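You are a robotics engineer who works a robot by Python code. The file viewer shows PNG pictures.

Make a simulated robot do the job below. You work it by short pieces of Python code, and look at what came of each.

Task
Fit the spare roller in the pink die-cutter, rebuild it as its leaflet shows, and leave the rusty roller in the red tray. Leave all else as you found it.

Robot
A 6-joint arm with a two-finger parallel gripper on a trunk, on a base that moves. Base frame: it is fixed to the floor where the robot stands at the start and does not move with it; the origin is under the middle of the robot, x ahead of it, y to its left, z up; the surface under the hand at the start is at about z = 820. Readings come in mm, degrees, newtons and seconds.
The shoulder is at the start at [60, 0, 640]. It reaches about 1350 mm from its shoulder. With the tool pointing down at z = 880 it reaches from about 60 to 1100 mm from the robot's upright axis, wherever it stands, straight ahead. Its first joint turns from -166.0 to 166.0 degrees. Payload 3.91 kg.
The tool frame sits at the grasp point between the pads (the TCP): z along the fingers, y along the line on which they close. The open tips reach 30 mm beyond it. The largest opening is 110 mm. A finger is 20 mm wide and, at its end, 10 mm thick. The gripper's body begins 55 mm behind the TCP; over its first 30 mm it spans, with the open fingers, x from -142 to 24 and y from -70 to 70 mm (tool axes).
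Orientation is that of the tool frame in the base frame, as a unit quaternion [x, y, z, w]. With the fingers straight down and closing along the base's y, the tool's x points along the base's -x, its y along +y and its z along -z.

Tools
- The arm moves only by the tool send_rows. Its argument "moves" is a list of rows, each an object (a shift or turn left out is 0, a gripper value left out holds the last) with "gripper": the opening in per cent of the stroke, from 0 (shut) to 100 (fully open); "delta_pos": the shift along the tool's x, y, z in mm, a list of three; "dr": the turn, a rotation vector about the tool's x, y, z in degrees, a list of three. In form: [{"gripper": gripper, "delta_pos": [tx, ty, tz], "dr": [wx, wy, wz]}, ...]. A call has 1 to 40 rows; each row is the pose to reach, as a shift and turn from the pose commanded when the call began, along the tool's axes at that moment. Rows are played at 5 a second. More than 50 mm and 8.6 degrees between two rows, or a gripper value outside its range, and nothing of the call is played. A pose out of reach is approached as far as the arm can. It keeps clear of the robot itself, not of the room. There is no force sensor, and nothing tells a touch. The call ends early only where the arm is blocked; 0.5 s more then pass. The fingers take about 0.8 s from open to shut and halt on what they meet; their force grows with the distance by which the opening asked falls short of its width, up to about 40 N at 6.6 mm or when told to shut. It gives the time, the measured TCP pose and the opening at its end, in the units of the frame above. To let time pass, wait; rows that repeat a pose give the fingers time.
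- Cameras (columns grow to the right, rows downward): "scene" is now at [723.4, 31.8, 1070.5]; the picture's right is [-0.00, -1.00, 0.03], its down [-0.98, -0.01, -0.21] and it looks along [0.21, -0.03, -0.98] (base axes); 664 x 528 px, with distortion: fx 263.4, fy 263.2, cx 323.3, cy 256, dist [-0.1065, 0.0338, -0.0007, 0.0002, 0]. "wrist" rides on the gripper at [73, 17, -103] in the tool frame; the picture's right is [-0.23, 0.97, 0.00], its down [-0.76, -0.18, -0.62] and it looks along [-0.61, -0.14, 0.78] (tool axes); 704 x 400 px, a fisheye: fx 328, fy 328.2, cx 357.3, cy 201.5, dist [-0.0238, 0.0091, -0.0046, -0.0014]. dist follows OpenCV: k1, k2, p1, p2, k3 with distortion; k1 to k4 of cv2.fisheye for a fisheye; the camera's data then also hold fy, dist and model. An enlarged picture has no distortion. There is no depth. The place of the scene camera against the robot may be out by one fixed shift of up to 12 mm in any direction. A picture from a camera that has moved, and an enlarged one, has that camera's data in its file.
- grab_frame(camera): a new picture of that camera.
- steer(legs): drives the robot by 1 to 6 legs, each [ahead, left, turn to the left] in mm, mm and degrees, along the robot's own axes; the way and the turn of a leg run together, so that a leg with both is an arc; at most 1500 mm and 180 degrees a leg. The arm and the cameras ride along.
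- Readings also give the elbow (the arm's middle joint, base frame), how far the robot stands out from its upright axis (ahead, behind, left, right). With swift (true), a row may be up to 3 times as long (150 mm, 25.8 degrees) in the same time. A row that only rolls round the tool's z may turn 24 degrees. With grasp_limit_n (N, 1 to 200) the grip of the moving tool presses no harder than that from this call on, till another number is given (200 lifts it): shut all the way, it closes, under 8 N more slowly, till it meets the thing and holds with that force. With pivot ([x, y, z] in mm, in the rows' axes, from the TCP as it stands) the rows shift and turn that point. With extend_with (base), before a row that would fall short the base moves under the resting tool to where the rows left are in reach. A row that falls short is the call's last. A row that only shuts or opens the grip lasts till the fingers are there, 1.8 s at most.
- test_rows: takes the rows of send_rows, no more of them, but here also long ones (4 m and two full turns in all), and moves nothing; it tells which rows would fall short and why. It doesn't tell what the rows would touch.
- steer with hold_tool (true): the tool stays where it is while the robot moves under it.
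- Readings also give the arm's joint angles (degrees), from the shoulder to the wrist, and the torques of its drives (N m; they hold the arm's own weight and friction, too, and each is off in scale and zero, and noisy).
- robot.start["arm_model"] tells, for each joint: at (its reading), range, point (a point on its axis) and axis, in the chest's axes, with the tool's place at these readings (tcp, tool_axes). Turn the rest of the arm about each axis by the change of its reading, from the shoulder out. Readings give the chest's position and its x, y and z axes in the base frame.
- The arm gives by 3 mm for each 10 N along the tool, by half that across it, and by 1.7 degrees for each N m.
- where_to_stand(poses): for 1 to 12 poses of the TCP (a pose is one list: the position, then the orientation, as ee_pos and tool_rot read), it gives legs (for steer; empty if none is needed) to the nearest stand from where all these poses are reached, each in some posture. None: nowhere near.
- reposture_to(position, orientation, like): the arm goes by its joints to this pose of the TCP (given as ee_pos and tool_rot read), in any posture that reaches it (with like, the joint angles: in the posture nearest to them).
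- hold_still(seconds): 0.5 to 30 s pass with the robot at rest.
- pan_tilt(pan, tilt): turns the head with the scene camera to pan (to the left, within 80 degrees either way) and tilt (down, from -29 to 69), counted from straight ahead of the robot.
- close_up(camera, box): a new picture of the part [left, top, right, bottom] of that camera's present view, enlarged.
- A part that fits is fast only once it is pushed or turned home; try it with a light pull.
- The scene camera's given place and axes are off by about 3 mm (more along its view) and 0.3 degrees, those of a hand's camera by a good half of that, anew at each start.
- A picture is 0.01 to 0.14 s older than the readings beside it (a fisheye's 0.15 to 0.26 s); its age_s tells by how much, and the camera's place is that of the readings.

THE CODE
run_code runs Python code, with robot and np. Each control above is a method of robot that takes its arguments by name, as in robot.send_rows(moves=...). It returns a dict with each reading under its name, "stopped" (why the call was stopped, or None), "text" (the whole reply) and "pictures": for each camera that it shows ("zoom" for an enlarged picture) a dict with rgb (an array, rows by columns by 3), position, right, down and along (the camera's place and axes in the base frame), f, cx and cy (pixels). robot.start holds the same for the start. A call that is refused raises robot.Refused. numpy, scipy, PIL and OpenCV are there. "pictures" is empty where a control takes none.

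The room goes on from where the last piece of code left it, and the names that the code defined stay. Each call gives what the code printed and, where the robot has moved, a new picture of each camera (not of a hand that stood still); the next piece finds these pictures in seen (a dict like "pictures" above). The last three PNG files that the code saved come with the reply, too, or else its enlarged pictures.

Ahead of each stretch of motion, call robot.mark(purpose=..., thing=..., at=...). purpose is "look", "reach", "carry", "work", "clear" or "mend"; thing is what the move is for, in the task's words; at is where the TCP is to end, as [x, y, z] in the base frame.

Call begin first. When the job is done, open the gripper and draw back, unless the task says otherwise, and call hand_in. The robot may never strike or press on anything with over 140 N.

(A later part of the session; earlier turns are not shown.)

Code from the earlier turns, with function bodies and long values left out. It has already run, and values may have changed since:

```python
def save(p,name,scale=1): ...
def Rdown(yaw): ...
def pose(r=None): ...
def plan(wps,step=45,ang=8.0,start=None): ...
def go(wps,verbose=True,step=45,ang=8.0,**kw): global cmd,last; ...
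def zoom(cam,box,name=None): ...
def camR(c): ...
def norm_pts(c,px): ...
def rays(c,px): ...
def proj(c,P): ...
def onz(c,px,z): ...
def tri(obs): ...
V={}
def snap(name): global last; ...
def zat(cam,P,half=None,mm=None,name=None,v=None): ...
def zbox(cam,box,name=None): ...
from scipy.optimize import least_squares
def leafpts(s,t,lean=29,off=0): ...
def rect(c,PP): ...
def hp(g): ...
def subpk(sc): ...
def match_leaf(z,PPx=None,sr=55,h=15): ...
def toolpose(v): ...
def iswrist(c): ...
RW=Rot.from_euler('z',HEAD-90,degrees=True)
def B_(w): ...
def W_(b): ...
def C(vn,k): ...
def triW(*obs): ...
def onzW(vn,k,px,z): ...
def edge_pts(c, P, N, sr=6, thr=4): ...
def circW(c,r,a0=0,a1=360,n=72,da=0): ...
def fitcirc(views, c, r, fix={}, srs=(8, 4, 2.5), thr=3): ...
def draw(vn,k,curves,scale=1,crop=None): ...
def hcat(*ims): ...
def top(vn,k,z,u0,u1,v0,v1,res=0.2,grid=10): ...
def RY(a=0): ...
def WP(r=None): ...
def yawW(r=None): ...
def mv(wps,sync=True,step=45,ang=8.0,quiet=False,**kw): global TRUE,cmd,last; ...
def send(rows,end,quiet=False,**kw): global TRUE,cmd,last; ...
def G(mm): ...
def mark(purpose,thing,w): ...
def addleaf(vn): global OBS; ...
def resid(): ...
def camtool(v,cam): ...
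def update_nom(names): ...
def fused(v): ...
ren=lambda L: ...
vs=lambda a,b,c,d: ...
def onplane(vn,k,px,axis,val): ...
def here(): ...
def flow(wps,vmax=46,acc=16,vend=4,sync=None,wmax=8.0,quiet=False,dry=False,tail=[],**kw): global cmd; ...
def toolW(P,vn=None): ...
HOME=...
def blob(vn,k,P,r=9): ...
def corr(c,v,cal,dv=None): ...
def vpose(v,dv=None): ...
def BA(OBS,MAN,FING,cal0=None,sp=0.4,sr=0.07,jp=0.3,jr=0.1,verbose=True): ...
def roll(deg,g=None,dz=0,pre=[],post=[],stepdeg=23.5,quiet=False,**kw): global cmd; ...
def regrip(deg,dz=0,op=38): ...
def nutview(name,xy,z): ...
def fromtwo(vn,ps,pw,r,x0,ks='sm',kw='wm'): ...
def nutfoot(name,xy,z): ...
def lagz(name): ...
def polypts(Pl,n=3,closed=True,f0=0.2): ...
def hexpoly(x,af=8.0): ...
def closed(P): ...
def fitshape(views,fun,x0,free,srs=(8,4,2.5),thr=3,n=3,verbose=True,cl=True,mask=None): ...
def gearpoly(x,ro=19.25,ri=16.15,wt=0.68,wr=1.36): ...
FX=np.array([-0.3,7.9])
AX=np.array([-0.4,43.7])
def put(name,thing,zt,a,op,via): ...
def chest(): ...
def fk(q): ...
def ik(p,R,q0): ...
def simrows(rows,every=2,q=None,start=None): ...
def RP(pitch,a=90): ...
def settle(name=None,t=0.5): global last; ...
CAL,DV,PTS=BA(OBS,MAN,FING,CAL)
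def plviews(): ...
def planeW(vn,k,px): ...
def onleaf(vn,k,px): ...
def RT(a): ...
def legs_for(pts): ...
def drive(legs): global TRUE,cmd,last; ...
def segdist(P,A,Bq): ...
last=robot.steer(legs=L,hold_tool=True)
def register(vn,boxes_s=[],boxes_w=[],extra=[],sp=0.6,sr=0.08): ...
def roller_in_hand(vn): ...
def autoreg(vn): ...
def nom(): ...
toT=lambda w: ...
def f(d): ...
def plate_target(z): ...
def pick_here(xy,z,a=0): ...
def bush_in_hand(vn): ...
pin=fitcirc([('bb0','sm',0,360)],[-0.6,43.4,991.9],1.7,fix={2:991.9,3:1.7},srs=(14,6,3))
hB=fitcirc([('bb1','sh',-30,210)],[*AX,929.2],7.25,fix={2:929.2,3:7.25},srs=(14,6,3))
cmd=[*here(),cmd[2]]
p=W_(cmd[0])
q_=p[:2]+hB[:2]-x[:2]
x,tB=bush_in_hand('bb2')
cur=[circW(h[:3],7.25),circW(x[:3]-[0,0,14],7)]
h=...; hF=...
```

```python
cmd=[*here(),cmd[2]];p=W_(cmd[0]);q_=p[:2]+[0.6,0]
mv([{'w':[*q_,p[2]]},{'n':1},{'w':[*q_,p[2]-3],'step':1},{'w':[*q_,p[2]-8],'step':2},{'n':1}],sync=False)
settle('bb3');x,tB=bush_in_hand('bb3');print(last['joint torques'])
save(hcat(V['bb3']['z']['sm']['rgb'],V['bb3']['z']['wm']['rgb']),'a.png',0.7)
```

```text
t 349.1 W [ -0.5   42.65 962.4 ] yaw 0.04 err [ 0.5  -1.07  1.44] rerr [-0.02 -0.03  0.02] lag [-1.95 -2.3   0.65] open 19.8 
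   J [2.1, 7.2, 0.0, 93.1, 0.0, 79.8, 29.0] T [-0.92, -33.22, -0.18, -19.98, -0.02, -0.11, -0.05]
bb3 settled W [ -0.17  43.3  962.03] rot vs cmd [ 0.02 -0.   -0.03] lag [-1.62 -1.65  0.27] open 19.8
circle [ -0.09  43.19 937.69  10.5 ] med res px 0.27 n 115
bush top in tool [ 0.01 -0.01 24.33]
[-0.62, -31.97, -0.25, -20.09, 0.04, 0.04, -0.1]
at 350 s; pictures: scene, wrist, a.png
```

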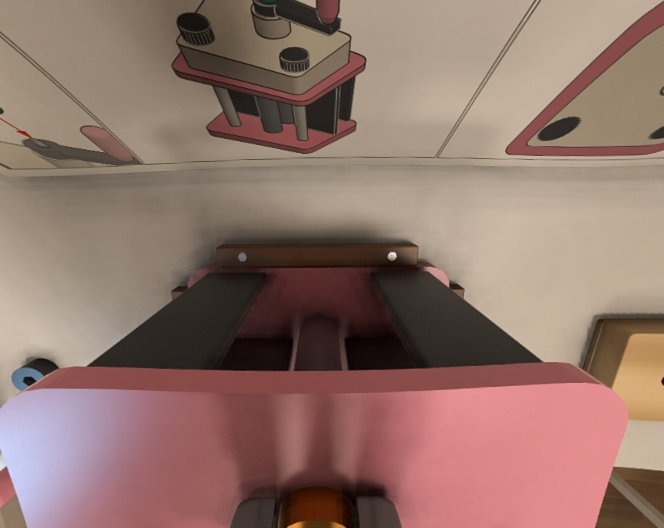

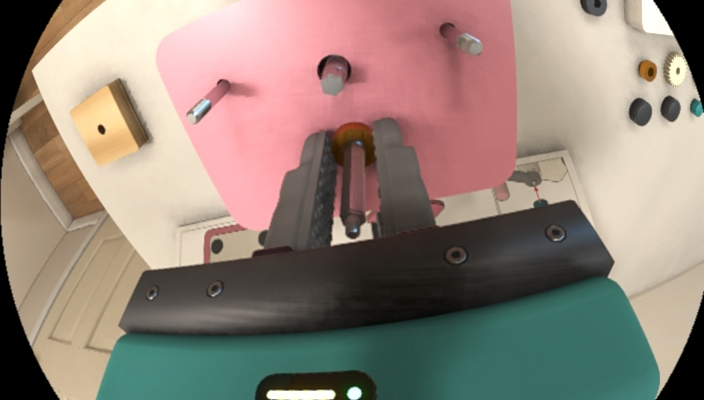

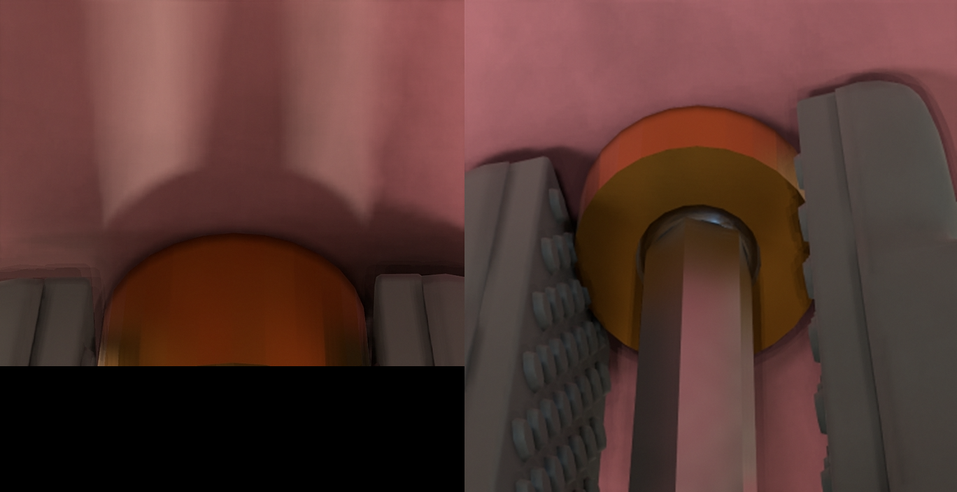

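```python
mv([{'w':W_(cmd[0])-[0,0,1.0]},{'n':1}],sync=False,quiet=True)
mark('clear','rear bushing',[*AX,1035])
mv([{'g':G(33)}],sync=False,quiet=True)
settle('bb4');zat('wrist',B_([*AX,937]),half=45,name='wm');zbox('scene',[256,440,376,528],'sm2')
x=fitcirc([('bb4','wm',150,390),('bb4','sm2',50,130)],[*AX,937],10.5,fix={3:10.5},srs=(14,6,3))
save(hcat(draw('bb4','sm2',[circW(x[:3],10.5)]),draw('bb4','wm',[circW(x[:3],10.5)])),'a.png',0.6)
u,w=HOME['bushF']
mark('reach','front bushing',[u,w,857.8])
flow([{'w':[-0.3,43.3,1000],'v':25},{'w':[-3,43.5,1035]},{'w':[-120,50,1040]},{'w':[u+8,w,950]},{'w':[u,w,900]},{'w':[u,w,878]}],sync=nom(),vend=3)
settle('pb1');zat('wrist',B_([u,w,832]),half=40,name='wm');zat('scene',B_([u,w,832]),half=60,name='sm')
x=fitcirc([('pb1','wm',0,360),('pb1','sm',0,360)],[u,w,833.6],10.5,fix={3:10.5},srs=(20,8,3))
```

```text
bb4 settled W [ -0.03  43.25 960.38] rot vs cmd [ 0.06  0.08 -0.1 ] lag [-1.49 -1.7  -0.37] open 32.5
circle [ -0.46  43.95 937.34  10.5 ] med res px 0.22 n 70
t 355.5 W [-286.96   61.63  876.1 ] yaw 0.04 err [-2.97 -0.68 -1.9 ] rerr [-0.21 -0.1  -0.13] lag [-3.97 -2.48 -2.2 ] open 32.6 
   J [-14.2, 26.7, 0.0, 74.6, 0.0, 78.6, 45.3] T [0.51, -53.81, -0.09, -20.62, -0.09, -0.09, -0.15]
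pb1 settled W [-284.13   61.61  876.98] rot vs cmd [-0.19 -0.06 -0.2 ] lag [-1.13 -2.51 -1.32] open 32.6
circle [-283.85   62.06  833.75   10.5 ] med res px 0.71 n 128
at 356 s; pictures: scene, wrist, a.png
```

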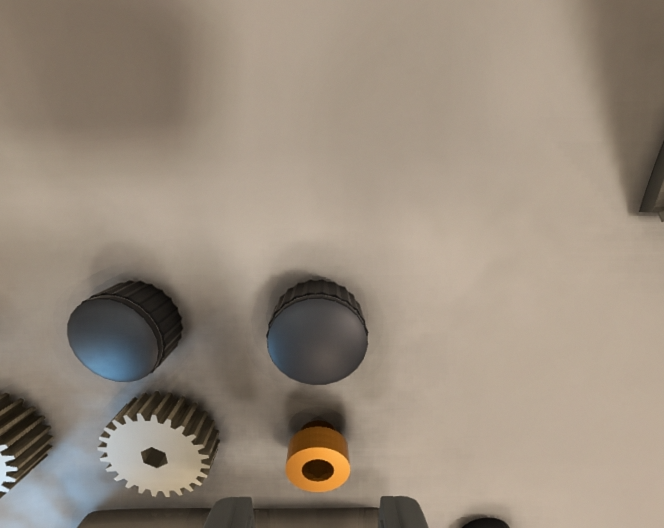

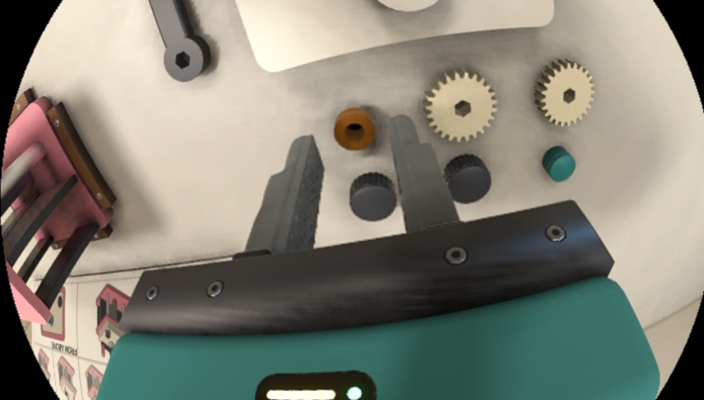

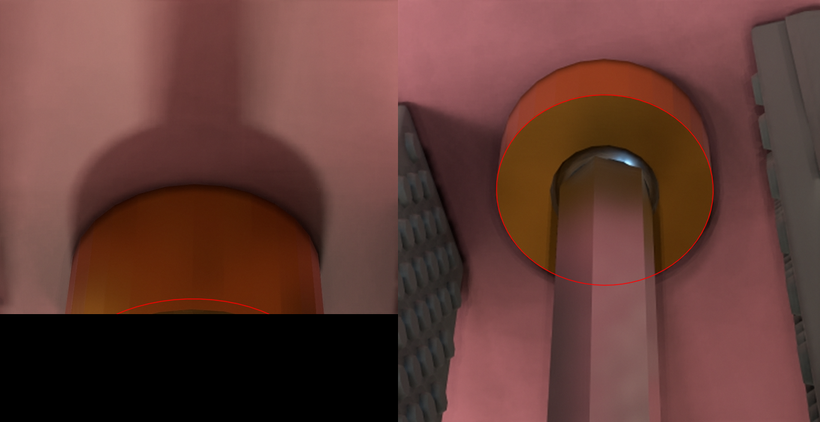

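```python
pick_here(x[:2],857.9)
mark('carry','front bushing',[*FX,961])
flow([{'w':[u,w,892]},{'w':[-220,42,1000]},{'w':[-60,9,1030]},{'w':[-0.6,7.8,1015]},{'w':[-0.6,7.8,992]}],vend=2)
settle('bf0');x,tB=bush_in_hand('bf0');zat('wrist',B_([*FX,940]),half=30,name='wF')
save(hcat(V['bf0']['z']['sm']['rgb'],V['bf0']['z']['wm']['rgb']),'a.png',0.8)
```

```text
gripped 19.8 [-284.57   62.7   857.6 ]
t 361.1 W [ -0.5    9.83 992.6 ] yaw -0.07 err [0.1  2.03 0.6 ] rerr [ 0.22  0.06 -0.07] lag [-1.34 -1.07 -0.22] open 19.8 
   J [0.7, 4.0, 0.0, 93.8, 0.0, 81.9, 30.4] T [-0.8, -31.06, -0.21, -20.8, -0.06, -0.25, -0.09]
bf0 settled W [ -0.47   8.26 992.44] rot vs cmd [ 0.2   0.07 -0.05] lag [-1.31 -2.63 -0.39] open 19.8
circle [ -0.57   8.61 968.16  10.5 ] med res px 0.49 n 66
bush top in tool [-0.26  0.08 24.28]
at 362 s; pictures: scene, wrist, a.png
```

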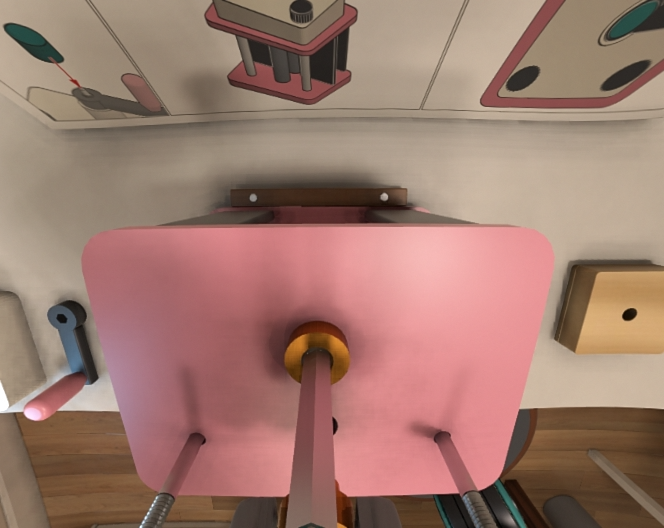

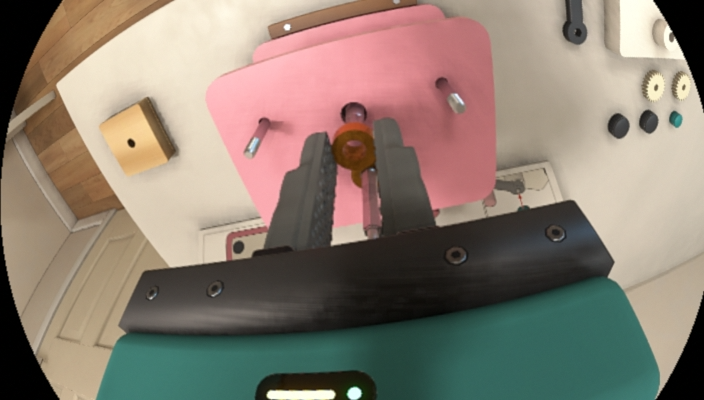

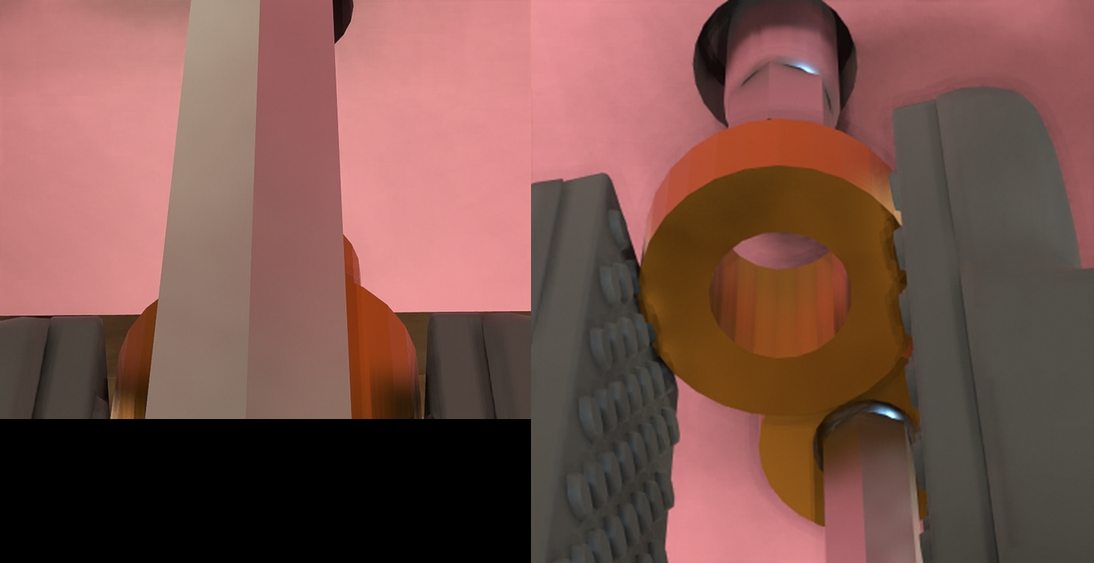

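```python
hF=fitcirc([('bf0','wF',160,380)],[-0.6,7.8,929.5],7.25,fix={2:929.5,3:7.25},srs=(14,6,3))
hx=fitshape([('bf0','wF')],lambda y:hexpoly(y,8.0),[*hF[:2],937.0,0],[0,1],srs=(6,4),thr=1.5,n=5,mask=lambda k,P,y:P[:,1]<y[1]-2.3)
d=hF[:2]-x[:2];print('hole-bush',d)
save(draw('bf0','wF',[circW(hF[:3],7.25),closed(hexpoly(hx,8))]),'a.png',0.6)
mark('work','front bushing',[*FX,961])
cmd=[*here(),cmd[2]];p=W_(cmd[0]);q_=p[:2]+d
mv([{'w':[*q_,989.5],'a':0},{'w':[*q_,983],'step':1.6},{'w':[*q_,969.8],'step':3}],sync=False)
settle('bf1');x,tB=bush_in_hand('bf1');print(last['joint torques'])
save(hcat(V['bf1']['z']['sm']['rgb'],V['bf1']['z']['wm']['rgb']),'b.png',0.7)
```

```text
circle [ -0.26   7.27 929.5    7.25] med res px 0.25 n 72
shape [  0.1    6.93 937.     0.  ] med px 0.23 n 4
hole-bush [ 0.31 -1.34]
t 364.6 W [  0.38   6.98 968.6 ] yaw 0.40 err [ 0.54  0.05 -1.2 ] rerr [-0.25  0.05  0.4 ] lag [-0.77 -2.58 -1.59] open 19.8 
   J [0.6, 4.1, 0.0, 96.1, 0.2, 79.9, 30.0] T [0.2, -30.49, -0.27, -21.0, -0.1, -0.16, -0.06]
bf1 settled W [ -0.17   7.54 968.87] rot vs cmd [-0.19  0.03  0.33] lag [-1.33 -2.02 -1.32] open 19.8
circle [ -0.27   7.75 944.54  10.5 ] med res px 0.62 n 67
bush top in tool [-0.29  0.08 24.32]
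[-0.56, -30.04, -0.11, -20.78, -0.13, -0.23, -0.07]
at 365 s; pictures: scene, wrist, a.png, b.png
```

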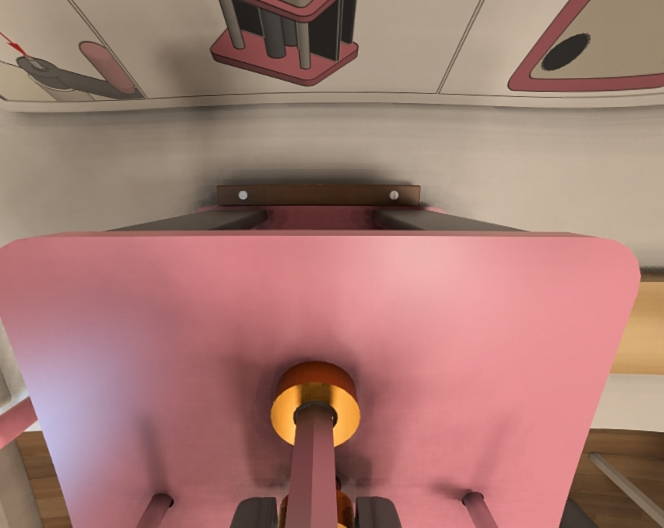

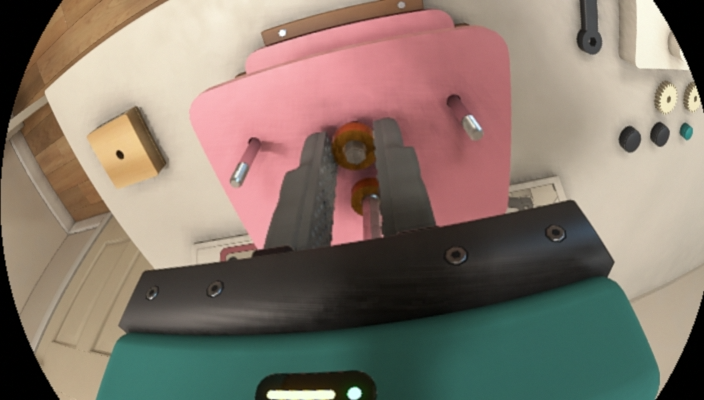

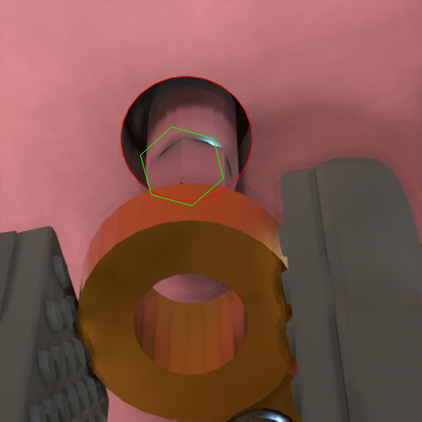

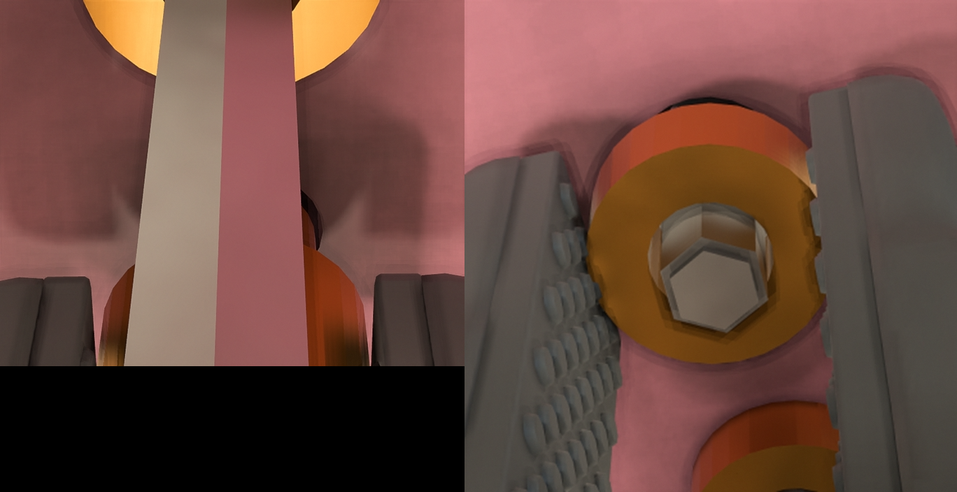

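```python
zat('scene',B_([*AX,937]),half=60,name='sB');zat('wrist',B_([*AX,937]),half=30,name='wB')
rb=fitcirc([('bf1','sB',0,360),('bf1','wB',200,330)],[*AX,937.3],10.5,fix={3:10.5},srs=(14,6,3))
hF=fitcirc([('bf1','wm',235,285)],[rb[0],rb[1]-36,rb[2]-8],7.25,fix={2:rb[2]-8,3:7.25},srs=(5,3))
d=rb[:2]-[0,36]-x[:2];print('hole-bush',d,hF[:2]-x[:2])
```

```text
circle [ -0.25  43.34 937.73  10.5 ] med res px 0.54 n 92
circle [  0.02   7.6  929.73   7.25] med res px 0.95 n 47
hole-bush [ 0.02 -0.41] [ 0.29 -0.15]
at 365 s; pictures: 772_zoom.png, 773_zoom.png
```

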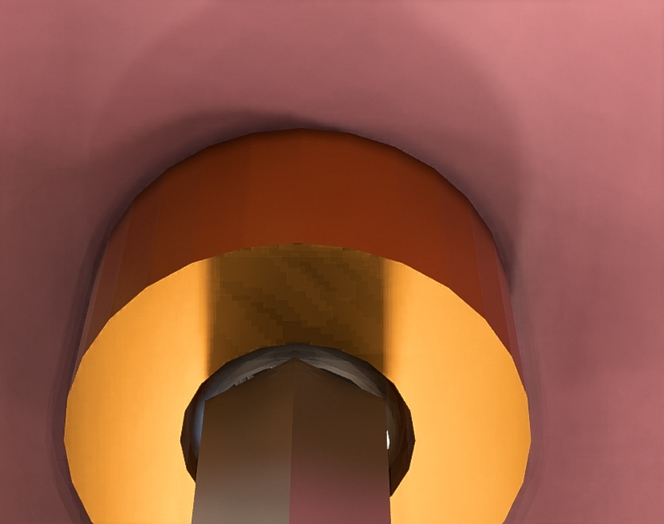

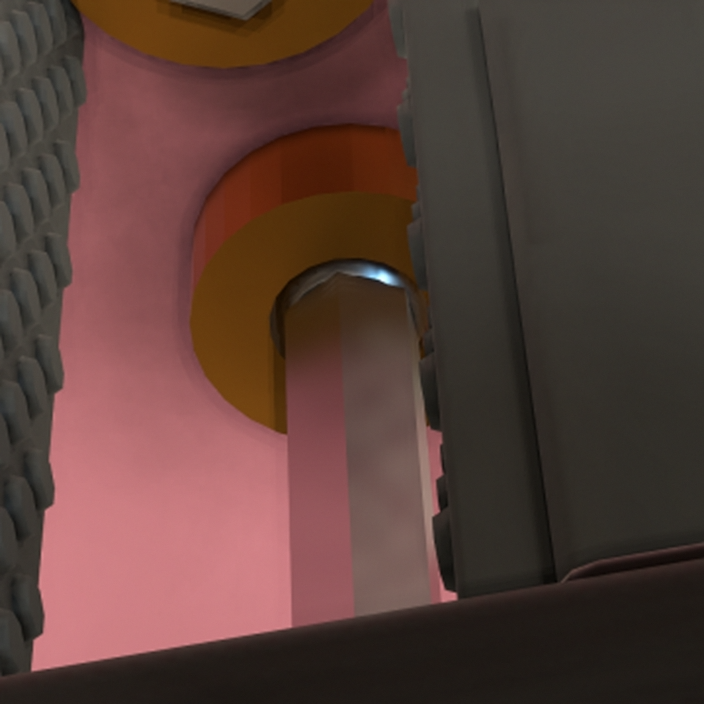

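```python
cmd=[*here(),cmd[2]];p=W_(cmd[0]);q_=p[:2]+[0.1,-0.3]
mv([{'w':[*q_,p[2]-3],'step':1},{'w':[*q_,p[2]-8.3],'step':2},{'n':1}],sync=False)
settle('bf2');x,tB=bush_in_hand('bf2');print(last['joint torques'])
save(hcat(V['bf2']['z']['sm']['rgb'],V['bf2']['z']['wm']['rgb']),'b.png',0.7)
```

```text
t 366.8 W [ -0.66   7.17 961.9 ] yaw 0.29 err [-0.59 -0.07  1.33] rerr [ 0.16  0.08 -0.04] lag [-1.92 -2.11  0.01] open 19.8 
   J [0.6, 4.1, 0.0, 96.8, 0.1, 79.0, 30.1] T [0.26, -29.84, -0.17, -19.52, -0.15, -0.02, -0.13]
bf2 settled W [ -0.26   7.3  962.02] rot vs cmd [0.14 0.04 0.03] lag [-1.52 -1.99  0.14] open 19.8
circle [ -0.37   7.58 937.72  10.5 ] med res px 0.56 n 58
bush top in tool [-0.31  0.07 24.3 ]
[-0.1, -28.4, -0.32, -19.4, -0.05, 0.03, -0.09]
at 367 s; pictures: scene, wrist, b.png
```

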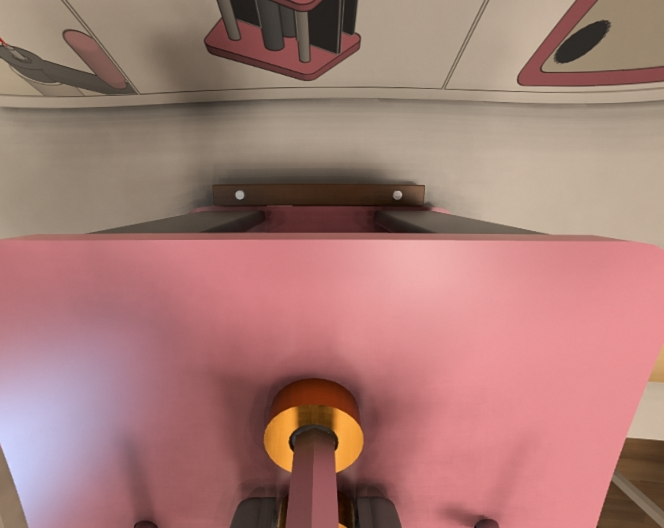

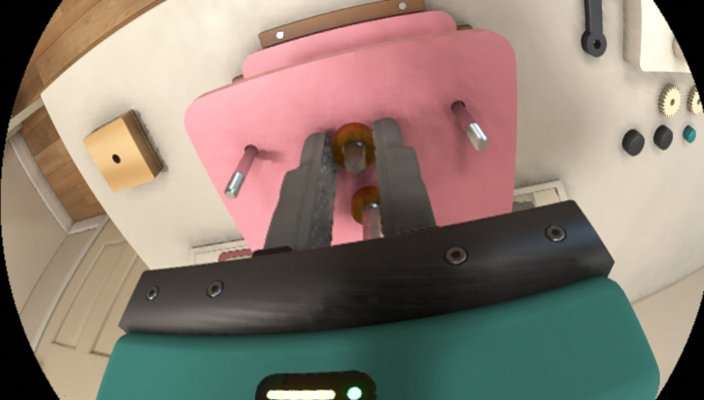

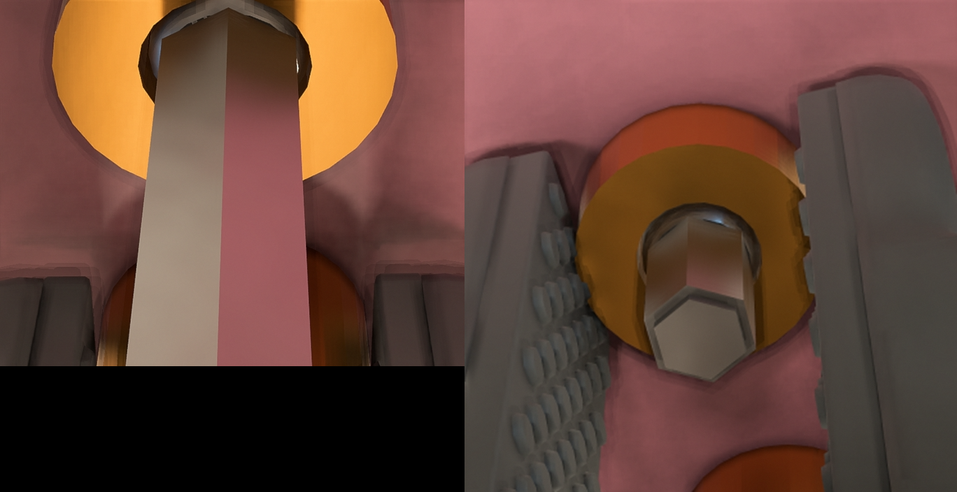

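```python
mark('clear','front bushing',[*FX,1020])
mv([{'g':G(33)}],sync=False,quiet=True)
settle('bf3');zat('wrist',B_([*FX,944]),half=36,name='wm');zat('scene',B_([*AX,937]),half=60,name='sB')
x=fitcirc([('bf3','wm',150,390)],[*FX,937.5],10.5,fix={2:937.5,3:10.5},srs=(14,6,3))
hxF=fitshape([('bf3','wm')],lambda y:hexpoly(y,6.6),[*x[:2],949.8,0],[0,1,3],srs=(8,5,3),thr=1,n=5)
save(draw('bf3','wm',[circW(x[:3],10.5),closed(hexpoly(hxF,6.6))]),'a.png',0.6)
u,w=HOME['gearF']
mark('reach','front gear',[u,w,851.3])
flow([{'w':[-0.5,7.5,990],'v':25},{'w':[-6,7,1022]},{'w':[-150,22,1030],'g':G(47)},{'w':[u+10,w,935],'a':-3.75},{'w':[u,w,895]},{'w':[u,w,872]}],sync=nom(),vend=3)
settle('pg0');zat('wrist',B_([u,w,828]),half=52,name='wm');zat('scene',B_([u,w,828]),half=80,name='sm')
x=fitshape([('pg0','wm'),('pg0','sm')],gearpoly,[u,w,829.8,3.75],[0,1,2,3],srs=(14,6,3))
save(hcat(draw('pg0','sm',[closed(gearpoly(x))]),draw('pg0','wm',[closed(gearpoly(x))])),'b.png',0.6)
```

```text
bf3 settled W [ -0.67   7.43 960.8 ] rot vs cmd [ 0.1  -0.02 -0.02] lag [-1.93 -1.86 -1.09] open 32.7
circle [ -0.39   8.09 937.5   10.5 ] med res px 0.26 n 72
shape [ -0.39   8.47 949.8    0.19] med px 0.24 n 30
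t 372.6 W [-408.01   60.65  872.9 ] yaw -3.41 err [-2.54 -1.44  0.9 ] rerr [-0.14  0.08  0.34] lag [-3.54 -3.24  0.6 ] open 46.8 
   J [-19.4, 36.9, 0.0, 58.4, 0.1, 84.4, 54.0] T [0.42, -62.91, -0.11, -20.77, -0.14, -0.12, -0.13]
pg0 settled W [-406.79   61.    871.72] rot vs cmd [-0.07  0.12  0.28] lag [-2.33 -2.88 -0.58] open 46.8
shape [-405.42   62.6   830.19    3.64] med px 0.49 n 513
at 373 s; pictures: scene, wrist, a.png, b.png
```

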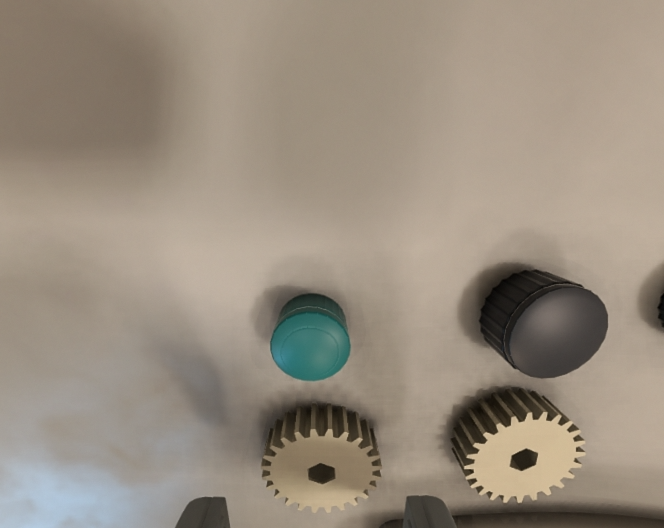

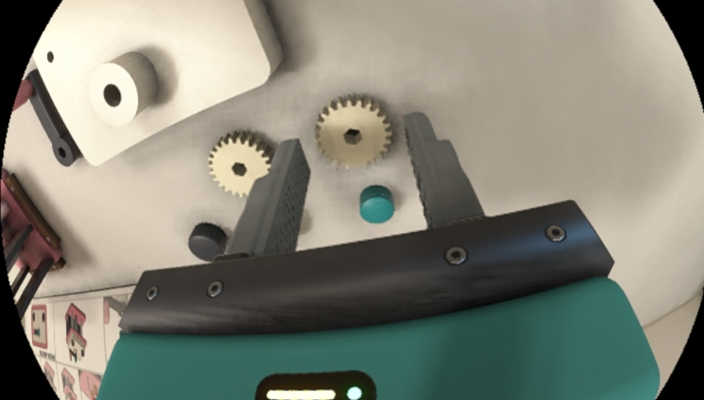

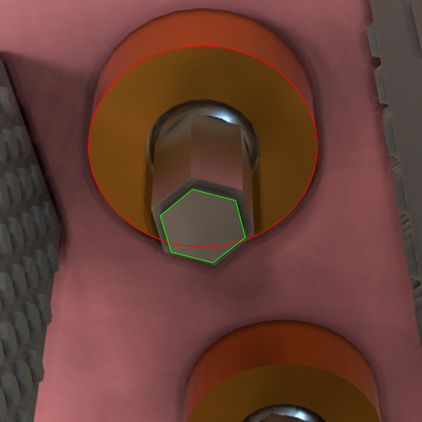

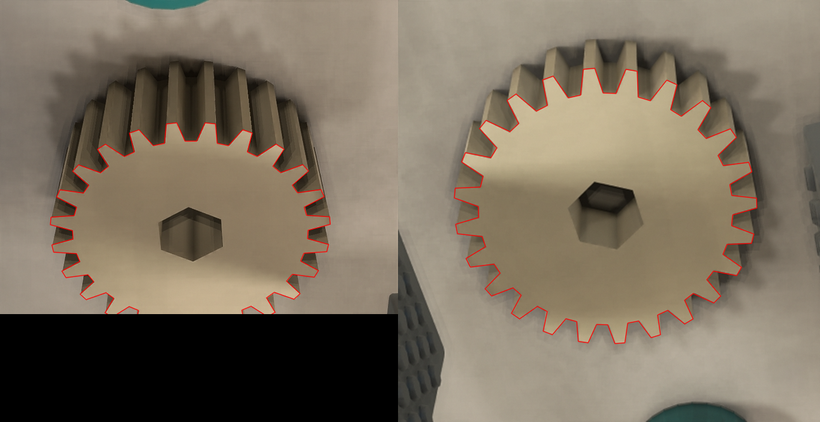

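```python
rb3=fitcirc([('bf3','sB',0,360),('bf3','wm',215,300)],[*AX,937.5],10.5,fix={3:10.5},srs=(14,6,3))
fb3=fitcirc([('bf3','wm',150,390)],[*FX,rb3[2]],10.5,fix={2:rb3[2],3:10.5},srs=(10,6,3))
hxF=fitshape([('bf3','wm')],lambda y:hexpoly(y,6.6),[*fb3[:2],rb3[2]+12.3,0],[0,1,3],srs=(8,5,3),thr=1,n=5)
DF=hxF[:2]-rb3[:2];print('front hex - rear bush',DF,'front bush - rear bush',fb3[:2]-rb3[:2])
pick_here(x[:2],851.7,-3.75)
mark('carry','front gear',[*FX,969])
flow([{'w':[u,w,885]},{'w':[-250,42,1000]},{'w':[-60,9,1025]},{'w':[-0.4,7.8,1008]},{'w':[-0.4,7.8,985]}],vend=2)
def localreg(vn):
    DV.pop(vn,None);LM=[]
    for nm,c in(('R',[49.81,-0.18,965.0]),('L',[-50.16,-0.13,965.0])):
        for cam,h in(('wrist',22),('scene',36)):
            px=proj(C(vn,cam),B_(c))[0];H,Wd=V[vn][cam]['rgb'].shape[:2]
            if 8<px[0]<Wd-8 and 8<px[1]<H-8:
                k=cam[0]+nm;zat(cam,B_(c),half=h,name=k)
                y=fitcirc([(vn,k,0,360)],c,1.98,fix={2:c[2],3:1.98},srs=(16,7,3))
                LM.append((k,B_(c),proj(C(vn,k),B_(y[:3]))[0]))
    v=V[vn]
    def f(d): return np.concatenate([(proj(corr(v['z'][k],v,CAL,d),P)[0]-px)/0.7 for k,P,px in LM]+[d/np.array([.6]*3+[.08]*3)])
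    s=least_squares(f,np.zeros(6),jac=lambda d:np.array([(f(d+e*1e-3)-f(d))/1e-3 for e in np.eye(6)]).T)
    DV[vn]=s.x;print('localreg',[l[0] for l in LM],RW.inv().apply(s.x[:3]),RW.inv().apply(s.x[3:]),'rms',np.sqrt(np.mean(s.fun**2)).round(2))
def gear_in_hand(vn,ph=3.75):
    p=W_(here()[0]);zat('wrist',B_(p+[0,0,-24]),half=56,name='wm')
    x=fitshape([(vn,'wm')],gearpoly,[*p[:2],p[2]-21.6,ph],[0,1,2,3],srs=(14,6,3),mask=lambda k,P,y:np.abs(P[:,0]-y[0])<15.5);print('gear top in tool',toolW(x[:3],vn));return x
settle('gf0');localreg('gf0');x=gear_in_hand('gf0')
zat('scene',B_([*AX,937]),half=50,name='sB')
rb=fitcirc([('gf0','sB',0,360)],[*AX,937.5],10.5,fix={3:10.5},srs=(14,6,3))
print('hex-gear',rb[:2]+DF-x[:2])
save(hcat(draw('gf0','sB',[circW(rb[:3],10.5)]),draw('gf0','wm',[closed(gearpoly(x)),closed(hexpoly([*(rb[:2]+DF),949.8,0],6.6))])),'a.png',0.8)
```

```text
circle [ -0.54  43.87 937.93  10.5 ] med res px 0.49 n 113
circle [ -0.45   7.89 937.93  10.5 ] med res px 0.5 n 71
shape [ -0.46   8.2  950.23   0.15] med px 0.21 n 29
front hex - rear bush [  0.08 -35.67] front bush - rear bush [  0.09 -35.97]
gripped 33.9 [-405.1    63.78  851.1 ]
t 378.6 W [  0.73   7.18 984.9 ] yaw -4.02 err [ 1.13 -0.62 -0.1 ] rerr [-0.11 -0.03 -0.27] lag [-0.71 -1.4  -1.44] open 33.9 
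   J [0.6, 3.9, 0.0, 94.6, 0.1, 81.4, 34.5] T [-0.82, -30.97, -0.3, -20.71, -0.06, -0.23, -0.08]
gf0 settled W [  0.09   5.91 985.33] rot vs cmd [-0.12  0.04 -0.21] lag [-1.34 -2.67 -1.01] open 33.9
circle [ 49.88   0.03 965.     1.98] med res px 0.24 n 69
circle [-50.18  -0.33 965.     1.98] med res px 0.22 n 66
localreg ['wR', 'wL'] [ 0.07  0.04 -0.08] [ 0.    0.08 -0.17] rms 0.78
shape [  0.01   5.55 963.75   3.64] med px 0.45 n 194
gear top in tool [ 0.36  0.08 21.5 ]
circle [ -0.45  43.58 937.49  10.5 ] med res px 0.29 n 48
hex-gear [-0.38  2.36]
at 379 s; pictures: scene, wrist, a.png
```

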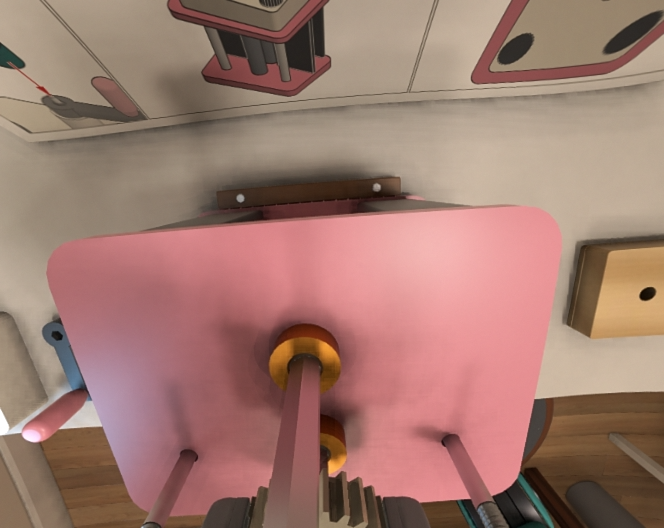

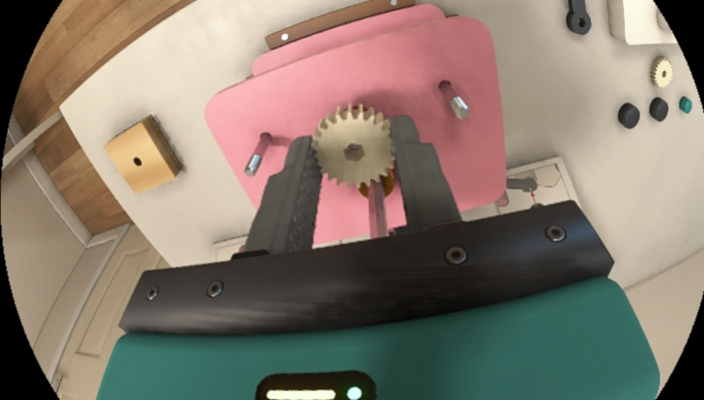

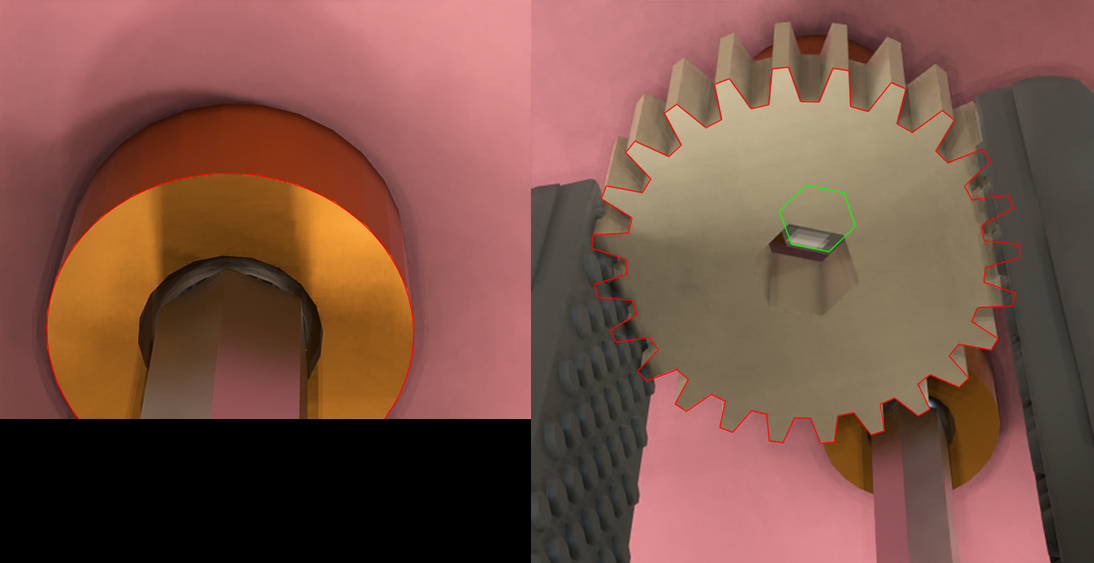

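```python
import inspect
print(cmd, here(), nom(), yawW())
```

```text
[array([699.91,  -0.15, 985.  ]), Rotation.from_matrix(array([[-0.82,  0.57,  0.  ],
                            [ 0.57,  0.82,  0.  ],
                            [ 0.  ,  0.  , -1.  ]])), 0.0] (array([698.03,   0.32, 985.25]), Rotation.from_matrix(array([[-0.82,  0.57, -0.  ],
                            [ 0.57,  0.82,  0.  ],
                            [ 0.  ,  0.  , -1.  ]]))) (array([698.61,  -0.34, 986.04]), Rotation.from_matrix(array([[-0.82,  0.57, -0.  ],
                            [ 0.57,  0.82, -0.  ],
                            [-0.  , -0.  , -1.  ]]))) -3.8802499359068463
at 379 s; pictures: none, as the robot has not moved
```

```python
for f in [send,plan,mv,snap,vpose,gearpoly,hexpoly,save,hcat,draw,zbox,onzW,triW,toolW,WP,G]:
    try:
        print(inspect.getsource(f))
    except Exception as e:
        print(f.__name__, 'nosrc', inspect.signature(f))
print(list(V['gf0']['z'].keys()), HOME)
save(hcat([V['gf0']['scene']['rgb'],V['gf0']['wrist']['rgb']]),'a.png',1)
```

```text
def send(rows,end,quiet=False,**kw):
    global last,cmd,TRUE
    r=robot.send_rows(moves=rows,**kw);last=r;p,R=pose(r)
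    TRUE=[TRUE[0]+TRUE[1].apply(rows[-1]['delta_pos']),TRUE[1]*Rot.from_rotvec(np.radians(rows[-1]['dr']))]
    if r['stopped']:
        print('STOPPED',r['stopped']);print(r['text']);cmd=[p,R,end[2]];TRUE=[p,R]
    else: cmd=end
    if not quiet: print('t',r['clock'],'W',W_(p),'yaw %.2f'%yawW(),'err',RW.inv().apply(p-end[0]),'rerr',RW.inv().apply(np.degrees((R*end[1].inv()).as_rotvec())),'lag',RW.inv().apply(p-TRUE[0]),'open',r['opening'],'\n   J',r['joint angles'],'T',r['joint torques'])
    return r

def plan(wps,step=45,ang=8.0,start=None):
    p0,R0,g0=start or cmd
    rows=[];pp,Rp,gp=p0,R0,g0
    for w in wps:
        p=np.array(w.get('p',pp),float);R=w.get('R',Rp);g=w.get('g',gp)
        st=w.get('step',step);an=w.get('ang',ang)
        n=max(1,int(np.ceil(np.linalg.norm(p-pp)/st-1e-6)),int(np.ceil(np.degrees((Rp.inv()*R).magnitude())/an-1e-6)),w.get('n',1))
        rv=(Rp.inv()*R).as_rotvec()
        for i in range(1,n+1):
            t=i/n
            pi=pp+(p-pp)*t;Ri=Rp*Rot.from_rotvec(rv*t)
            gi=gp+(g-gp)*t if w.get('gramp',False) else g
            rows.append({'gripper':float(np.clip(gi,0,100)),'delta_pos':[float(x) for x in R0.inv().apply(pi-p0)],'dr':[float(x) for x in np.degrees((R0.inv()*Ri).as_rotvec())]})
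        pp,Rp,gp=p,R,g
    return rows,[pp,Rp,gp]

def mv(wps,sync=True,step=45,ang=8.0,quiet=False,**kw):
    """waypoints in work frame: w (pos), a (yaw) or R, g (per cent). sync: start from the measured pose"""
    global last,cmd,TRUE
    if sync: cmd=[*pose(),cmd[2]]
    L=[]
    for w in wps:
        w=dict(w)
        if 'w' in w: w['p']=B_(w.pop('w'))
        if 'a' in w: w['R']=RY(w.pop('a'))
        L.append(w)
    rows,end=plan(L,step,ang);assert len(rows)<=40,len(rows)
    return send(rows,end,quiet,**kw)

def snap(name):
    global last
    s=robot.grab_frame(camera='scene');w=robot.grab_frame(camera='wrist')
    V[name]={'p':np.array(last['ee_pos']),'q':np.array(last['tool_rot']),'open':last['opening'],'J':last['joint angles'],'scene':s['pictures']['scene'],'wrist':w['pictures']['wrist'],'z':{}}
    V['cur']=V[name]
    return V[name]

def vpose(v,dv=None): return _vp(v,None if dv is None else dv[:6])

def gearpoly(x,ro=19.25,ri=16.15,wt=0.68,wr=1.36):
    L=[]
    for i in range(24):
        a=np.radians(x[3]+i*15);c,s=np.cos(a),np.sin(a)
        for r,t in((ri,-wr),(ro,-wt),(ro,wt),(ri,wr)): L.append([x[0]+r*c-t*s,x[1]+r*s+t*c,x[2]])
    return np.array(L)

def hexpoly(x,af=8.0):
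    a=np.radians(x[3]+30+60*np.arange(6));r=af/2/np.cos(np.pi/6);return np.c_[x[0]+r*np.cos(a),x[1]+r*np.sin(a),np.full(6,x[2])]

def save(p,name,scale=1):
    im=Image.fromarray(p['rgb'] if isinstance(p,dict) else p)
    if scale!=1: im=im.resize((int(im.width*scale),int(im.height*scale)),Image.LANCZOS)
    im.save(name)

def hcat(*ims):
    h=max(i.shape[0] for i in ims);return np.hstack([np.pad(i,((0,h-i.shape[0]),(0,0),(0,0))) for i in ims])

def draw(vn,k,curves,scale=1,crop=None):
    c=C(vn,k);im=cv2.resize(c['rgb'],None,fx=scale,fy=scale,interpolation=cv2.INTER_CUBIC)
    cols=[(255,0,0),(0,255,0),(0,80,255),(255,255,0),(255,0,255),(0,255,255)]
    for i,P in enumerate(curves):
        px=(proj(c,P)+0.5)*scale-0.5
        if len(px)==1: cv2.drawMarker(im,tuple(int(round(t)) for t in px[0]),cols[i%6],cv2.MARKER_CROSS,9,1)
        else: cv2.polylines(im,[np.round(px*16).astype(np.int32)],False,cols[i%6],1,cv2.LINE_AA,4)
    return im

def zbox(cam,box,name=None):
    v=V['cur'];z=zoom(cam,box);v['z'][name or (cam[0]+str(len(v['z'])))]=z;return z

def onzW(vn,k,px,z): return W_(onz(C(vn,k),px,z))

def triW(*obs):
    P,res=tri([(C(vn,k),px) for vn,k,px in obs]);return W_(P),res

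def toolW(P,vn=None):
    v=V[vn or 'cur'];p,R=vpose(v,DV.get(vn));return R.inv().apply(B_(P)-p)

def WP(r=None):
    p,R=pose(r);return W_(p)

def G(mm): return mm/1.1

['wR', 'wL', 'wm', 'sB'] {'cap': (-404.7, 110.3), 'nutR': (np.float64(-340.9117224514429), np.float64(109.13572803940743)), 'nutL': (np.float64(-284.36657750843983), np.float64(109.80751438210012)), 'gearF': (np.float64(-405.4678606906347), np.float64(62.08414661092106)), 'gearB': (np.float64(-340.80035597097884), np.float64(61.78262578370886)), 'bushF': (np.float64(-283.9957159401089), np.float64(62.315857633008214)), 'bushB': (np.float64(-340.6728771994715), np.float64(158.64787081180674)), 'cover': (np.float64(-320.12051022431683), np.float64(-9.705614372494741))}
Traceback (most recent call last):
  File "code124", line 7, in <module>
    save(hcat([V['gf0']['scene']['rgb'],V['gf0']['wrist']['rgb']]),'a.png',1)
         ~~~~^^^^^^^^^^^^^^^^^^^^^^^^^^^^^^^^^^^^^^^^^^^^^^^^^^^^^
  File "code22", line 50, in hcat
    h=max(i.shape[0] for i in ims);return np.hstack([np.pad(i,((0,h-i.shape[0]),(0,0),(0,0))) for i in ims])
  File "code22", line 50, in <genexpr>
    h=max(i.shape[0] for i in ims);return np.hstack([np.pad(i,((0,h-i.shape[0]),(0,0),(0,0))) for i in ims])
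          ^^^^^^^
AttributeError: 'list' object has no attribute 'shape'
at 379 s; pictures: none, as the robot has not moved
```

```python
mark('carry','front gear',[-0.2,8.3,969])
cmd=[*here(),cmd[2]]
p=W_(cmd[0]);print(p)
mv([{'w':p+[-0.38,2.36,-2.0],'n':2}],sync=False)
settle('gf1');localreg('gf1');x=gear_in_hand('gf1');print(W_(here()[0]))
zat('scene',B_([-0.4,43.7,945]),half=70,name='sB')
save(hcat(V['gf1']['scene']['rgb'],V['gf1']['wrist']['rgb']),'a.png',1)
save(hcat(draw('gf1','wm',[B_(closed(gearpoly(x))),B_(closed(hexpoly([-0.37,7.9,949.8,0.15])))]),draw('gf1','sB',[B_(closed(gearpoly(x))),B_(closed(hexpoly([-0.37,7.9,949.8,0.15])))])),'b.png',1)
```

```text
[  0.16   5.95 985.25]
t 379.9 W [ -0.27   7.87 982.9 ] yaw -3.88 err [-0.05 -0.44 -0.35] rerr [ 0.   -0.15  0.24] lag [-1.32 -3.08 -1.45] open 33.9 
   J [0.6, 4.1, 0.0, 94.6, 0.1, 81.3, 34.5] T [0.14, -30.19, -0.16, -21.26, -0.13, -0.2, -0.14]
gf1 settled W [ -0.65   8.35 983.8 ] rot vs cmd [ 0.01 -0.09  0.16] lag [-1.71 -2.6  -0.55] open 33.9
circle [ 49.73  -0.03 965.     1.98] med res px 0.22 n 68
circle [-50.12  -0.4  965.     1.98] med res px 0.26 n 68
localreg ['wR', 'wL'] [ 0.07 -0.03  0.19] [-0.    0.08 -0.17] rms 0.81
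shape [ -0.7    7.96 962.37   3.63] med px 0.46 n 193
gear top in tool [ 0.32  0.05 21.61]
[ -0.58   8.32 983.98]
at 380 s; pictures: scene, wrist, a.png, b.png
```

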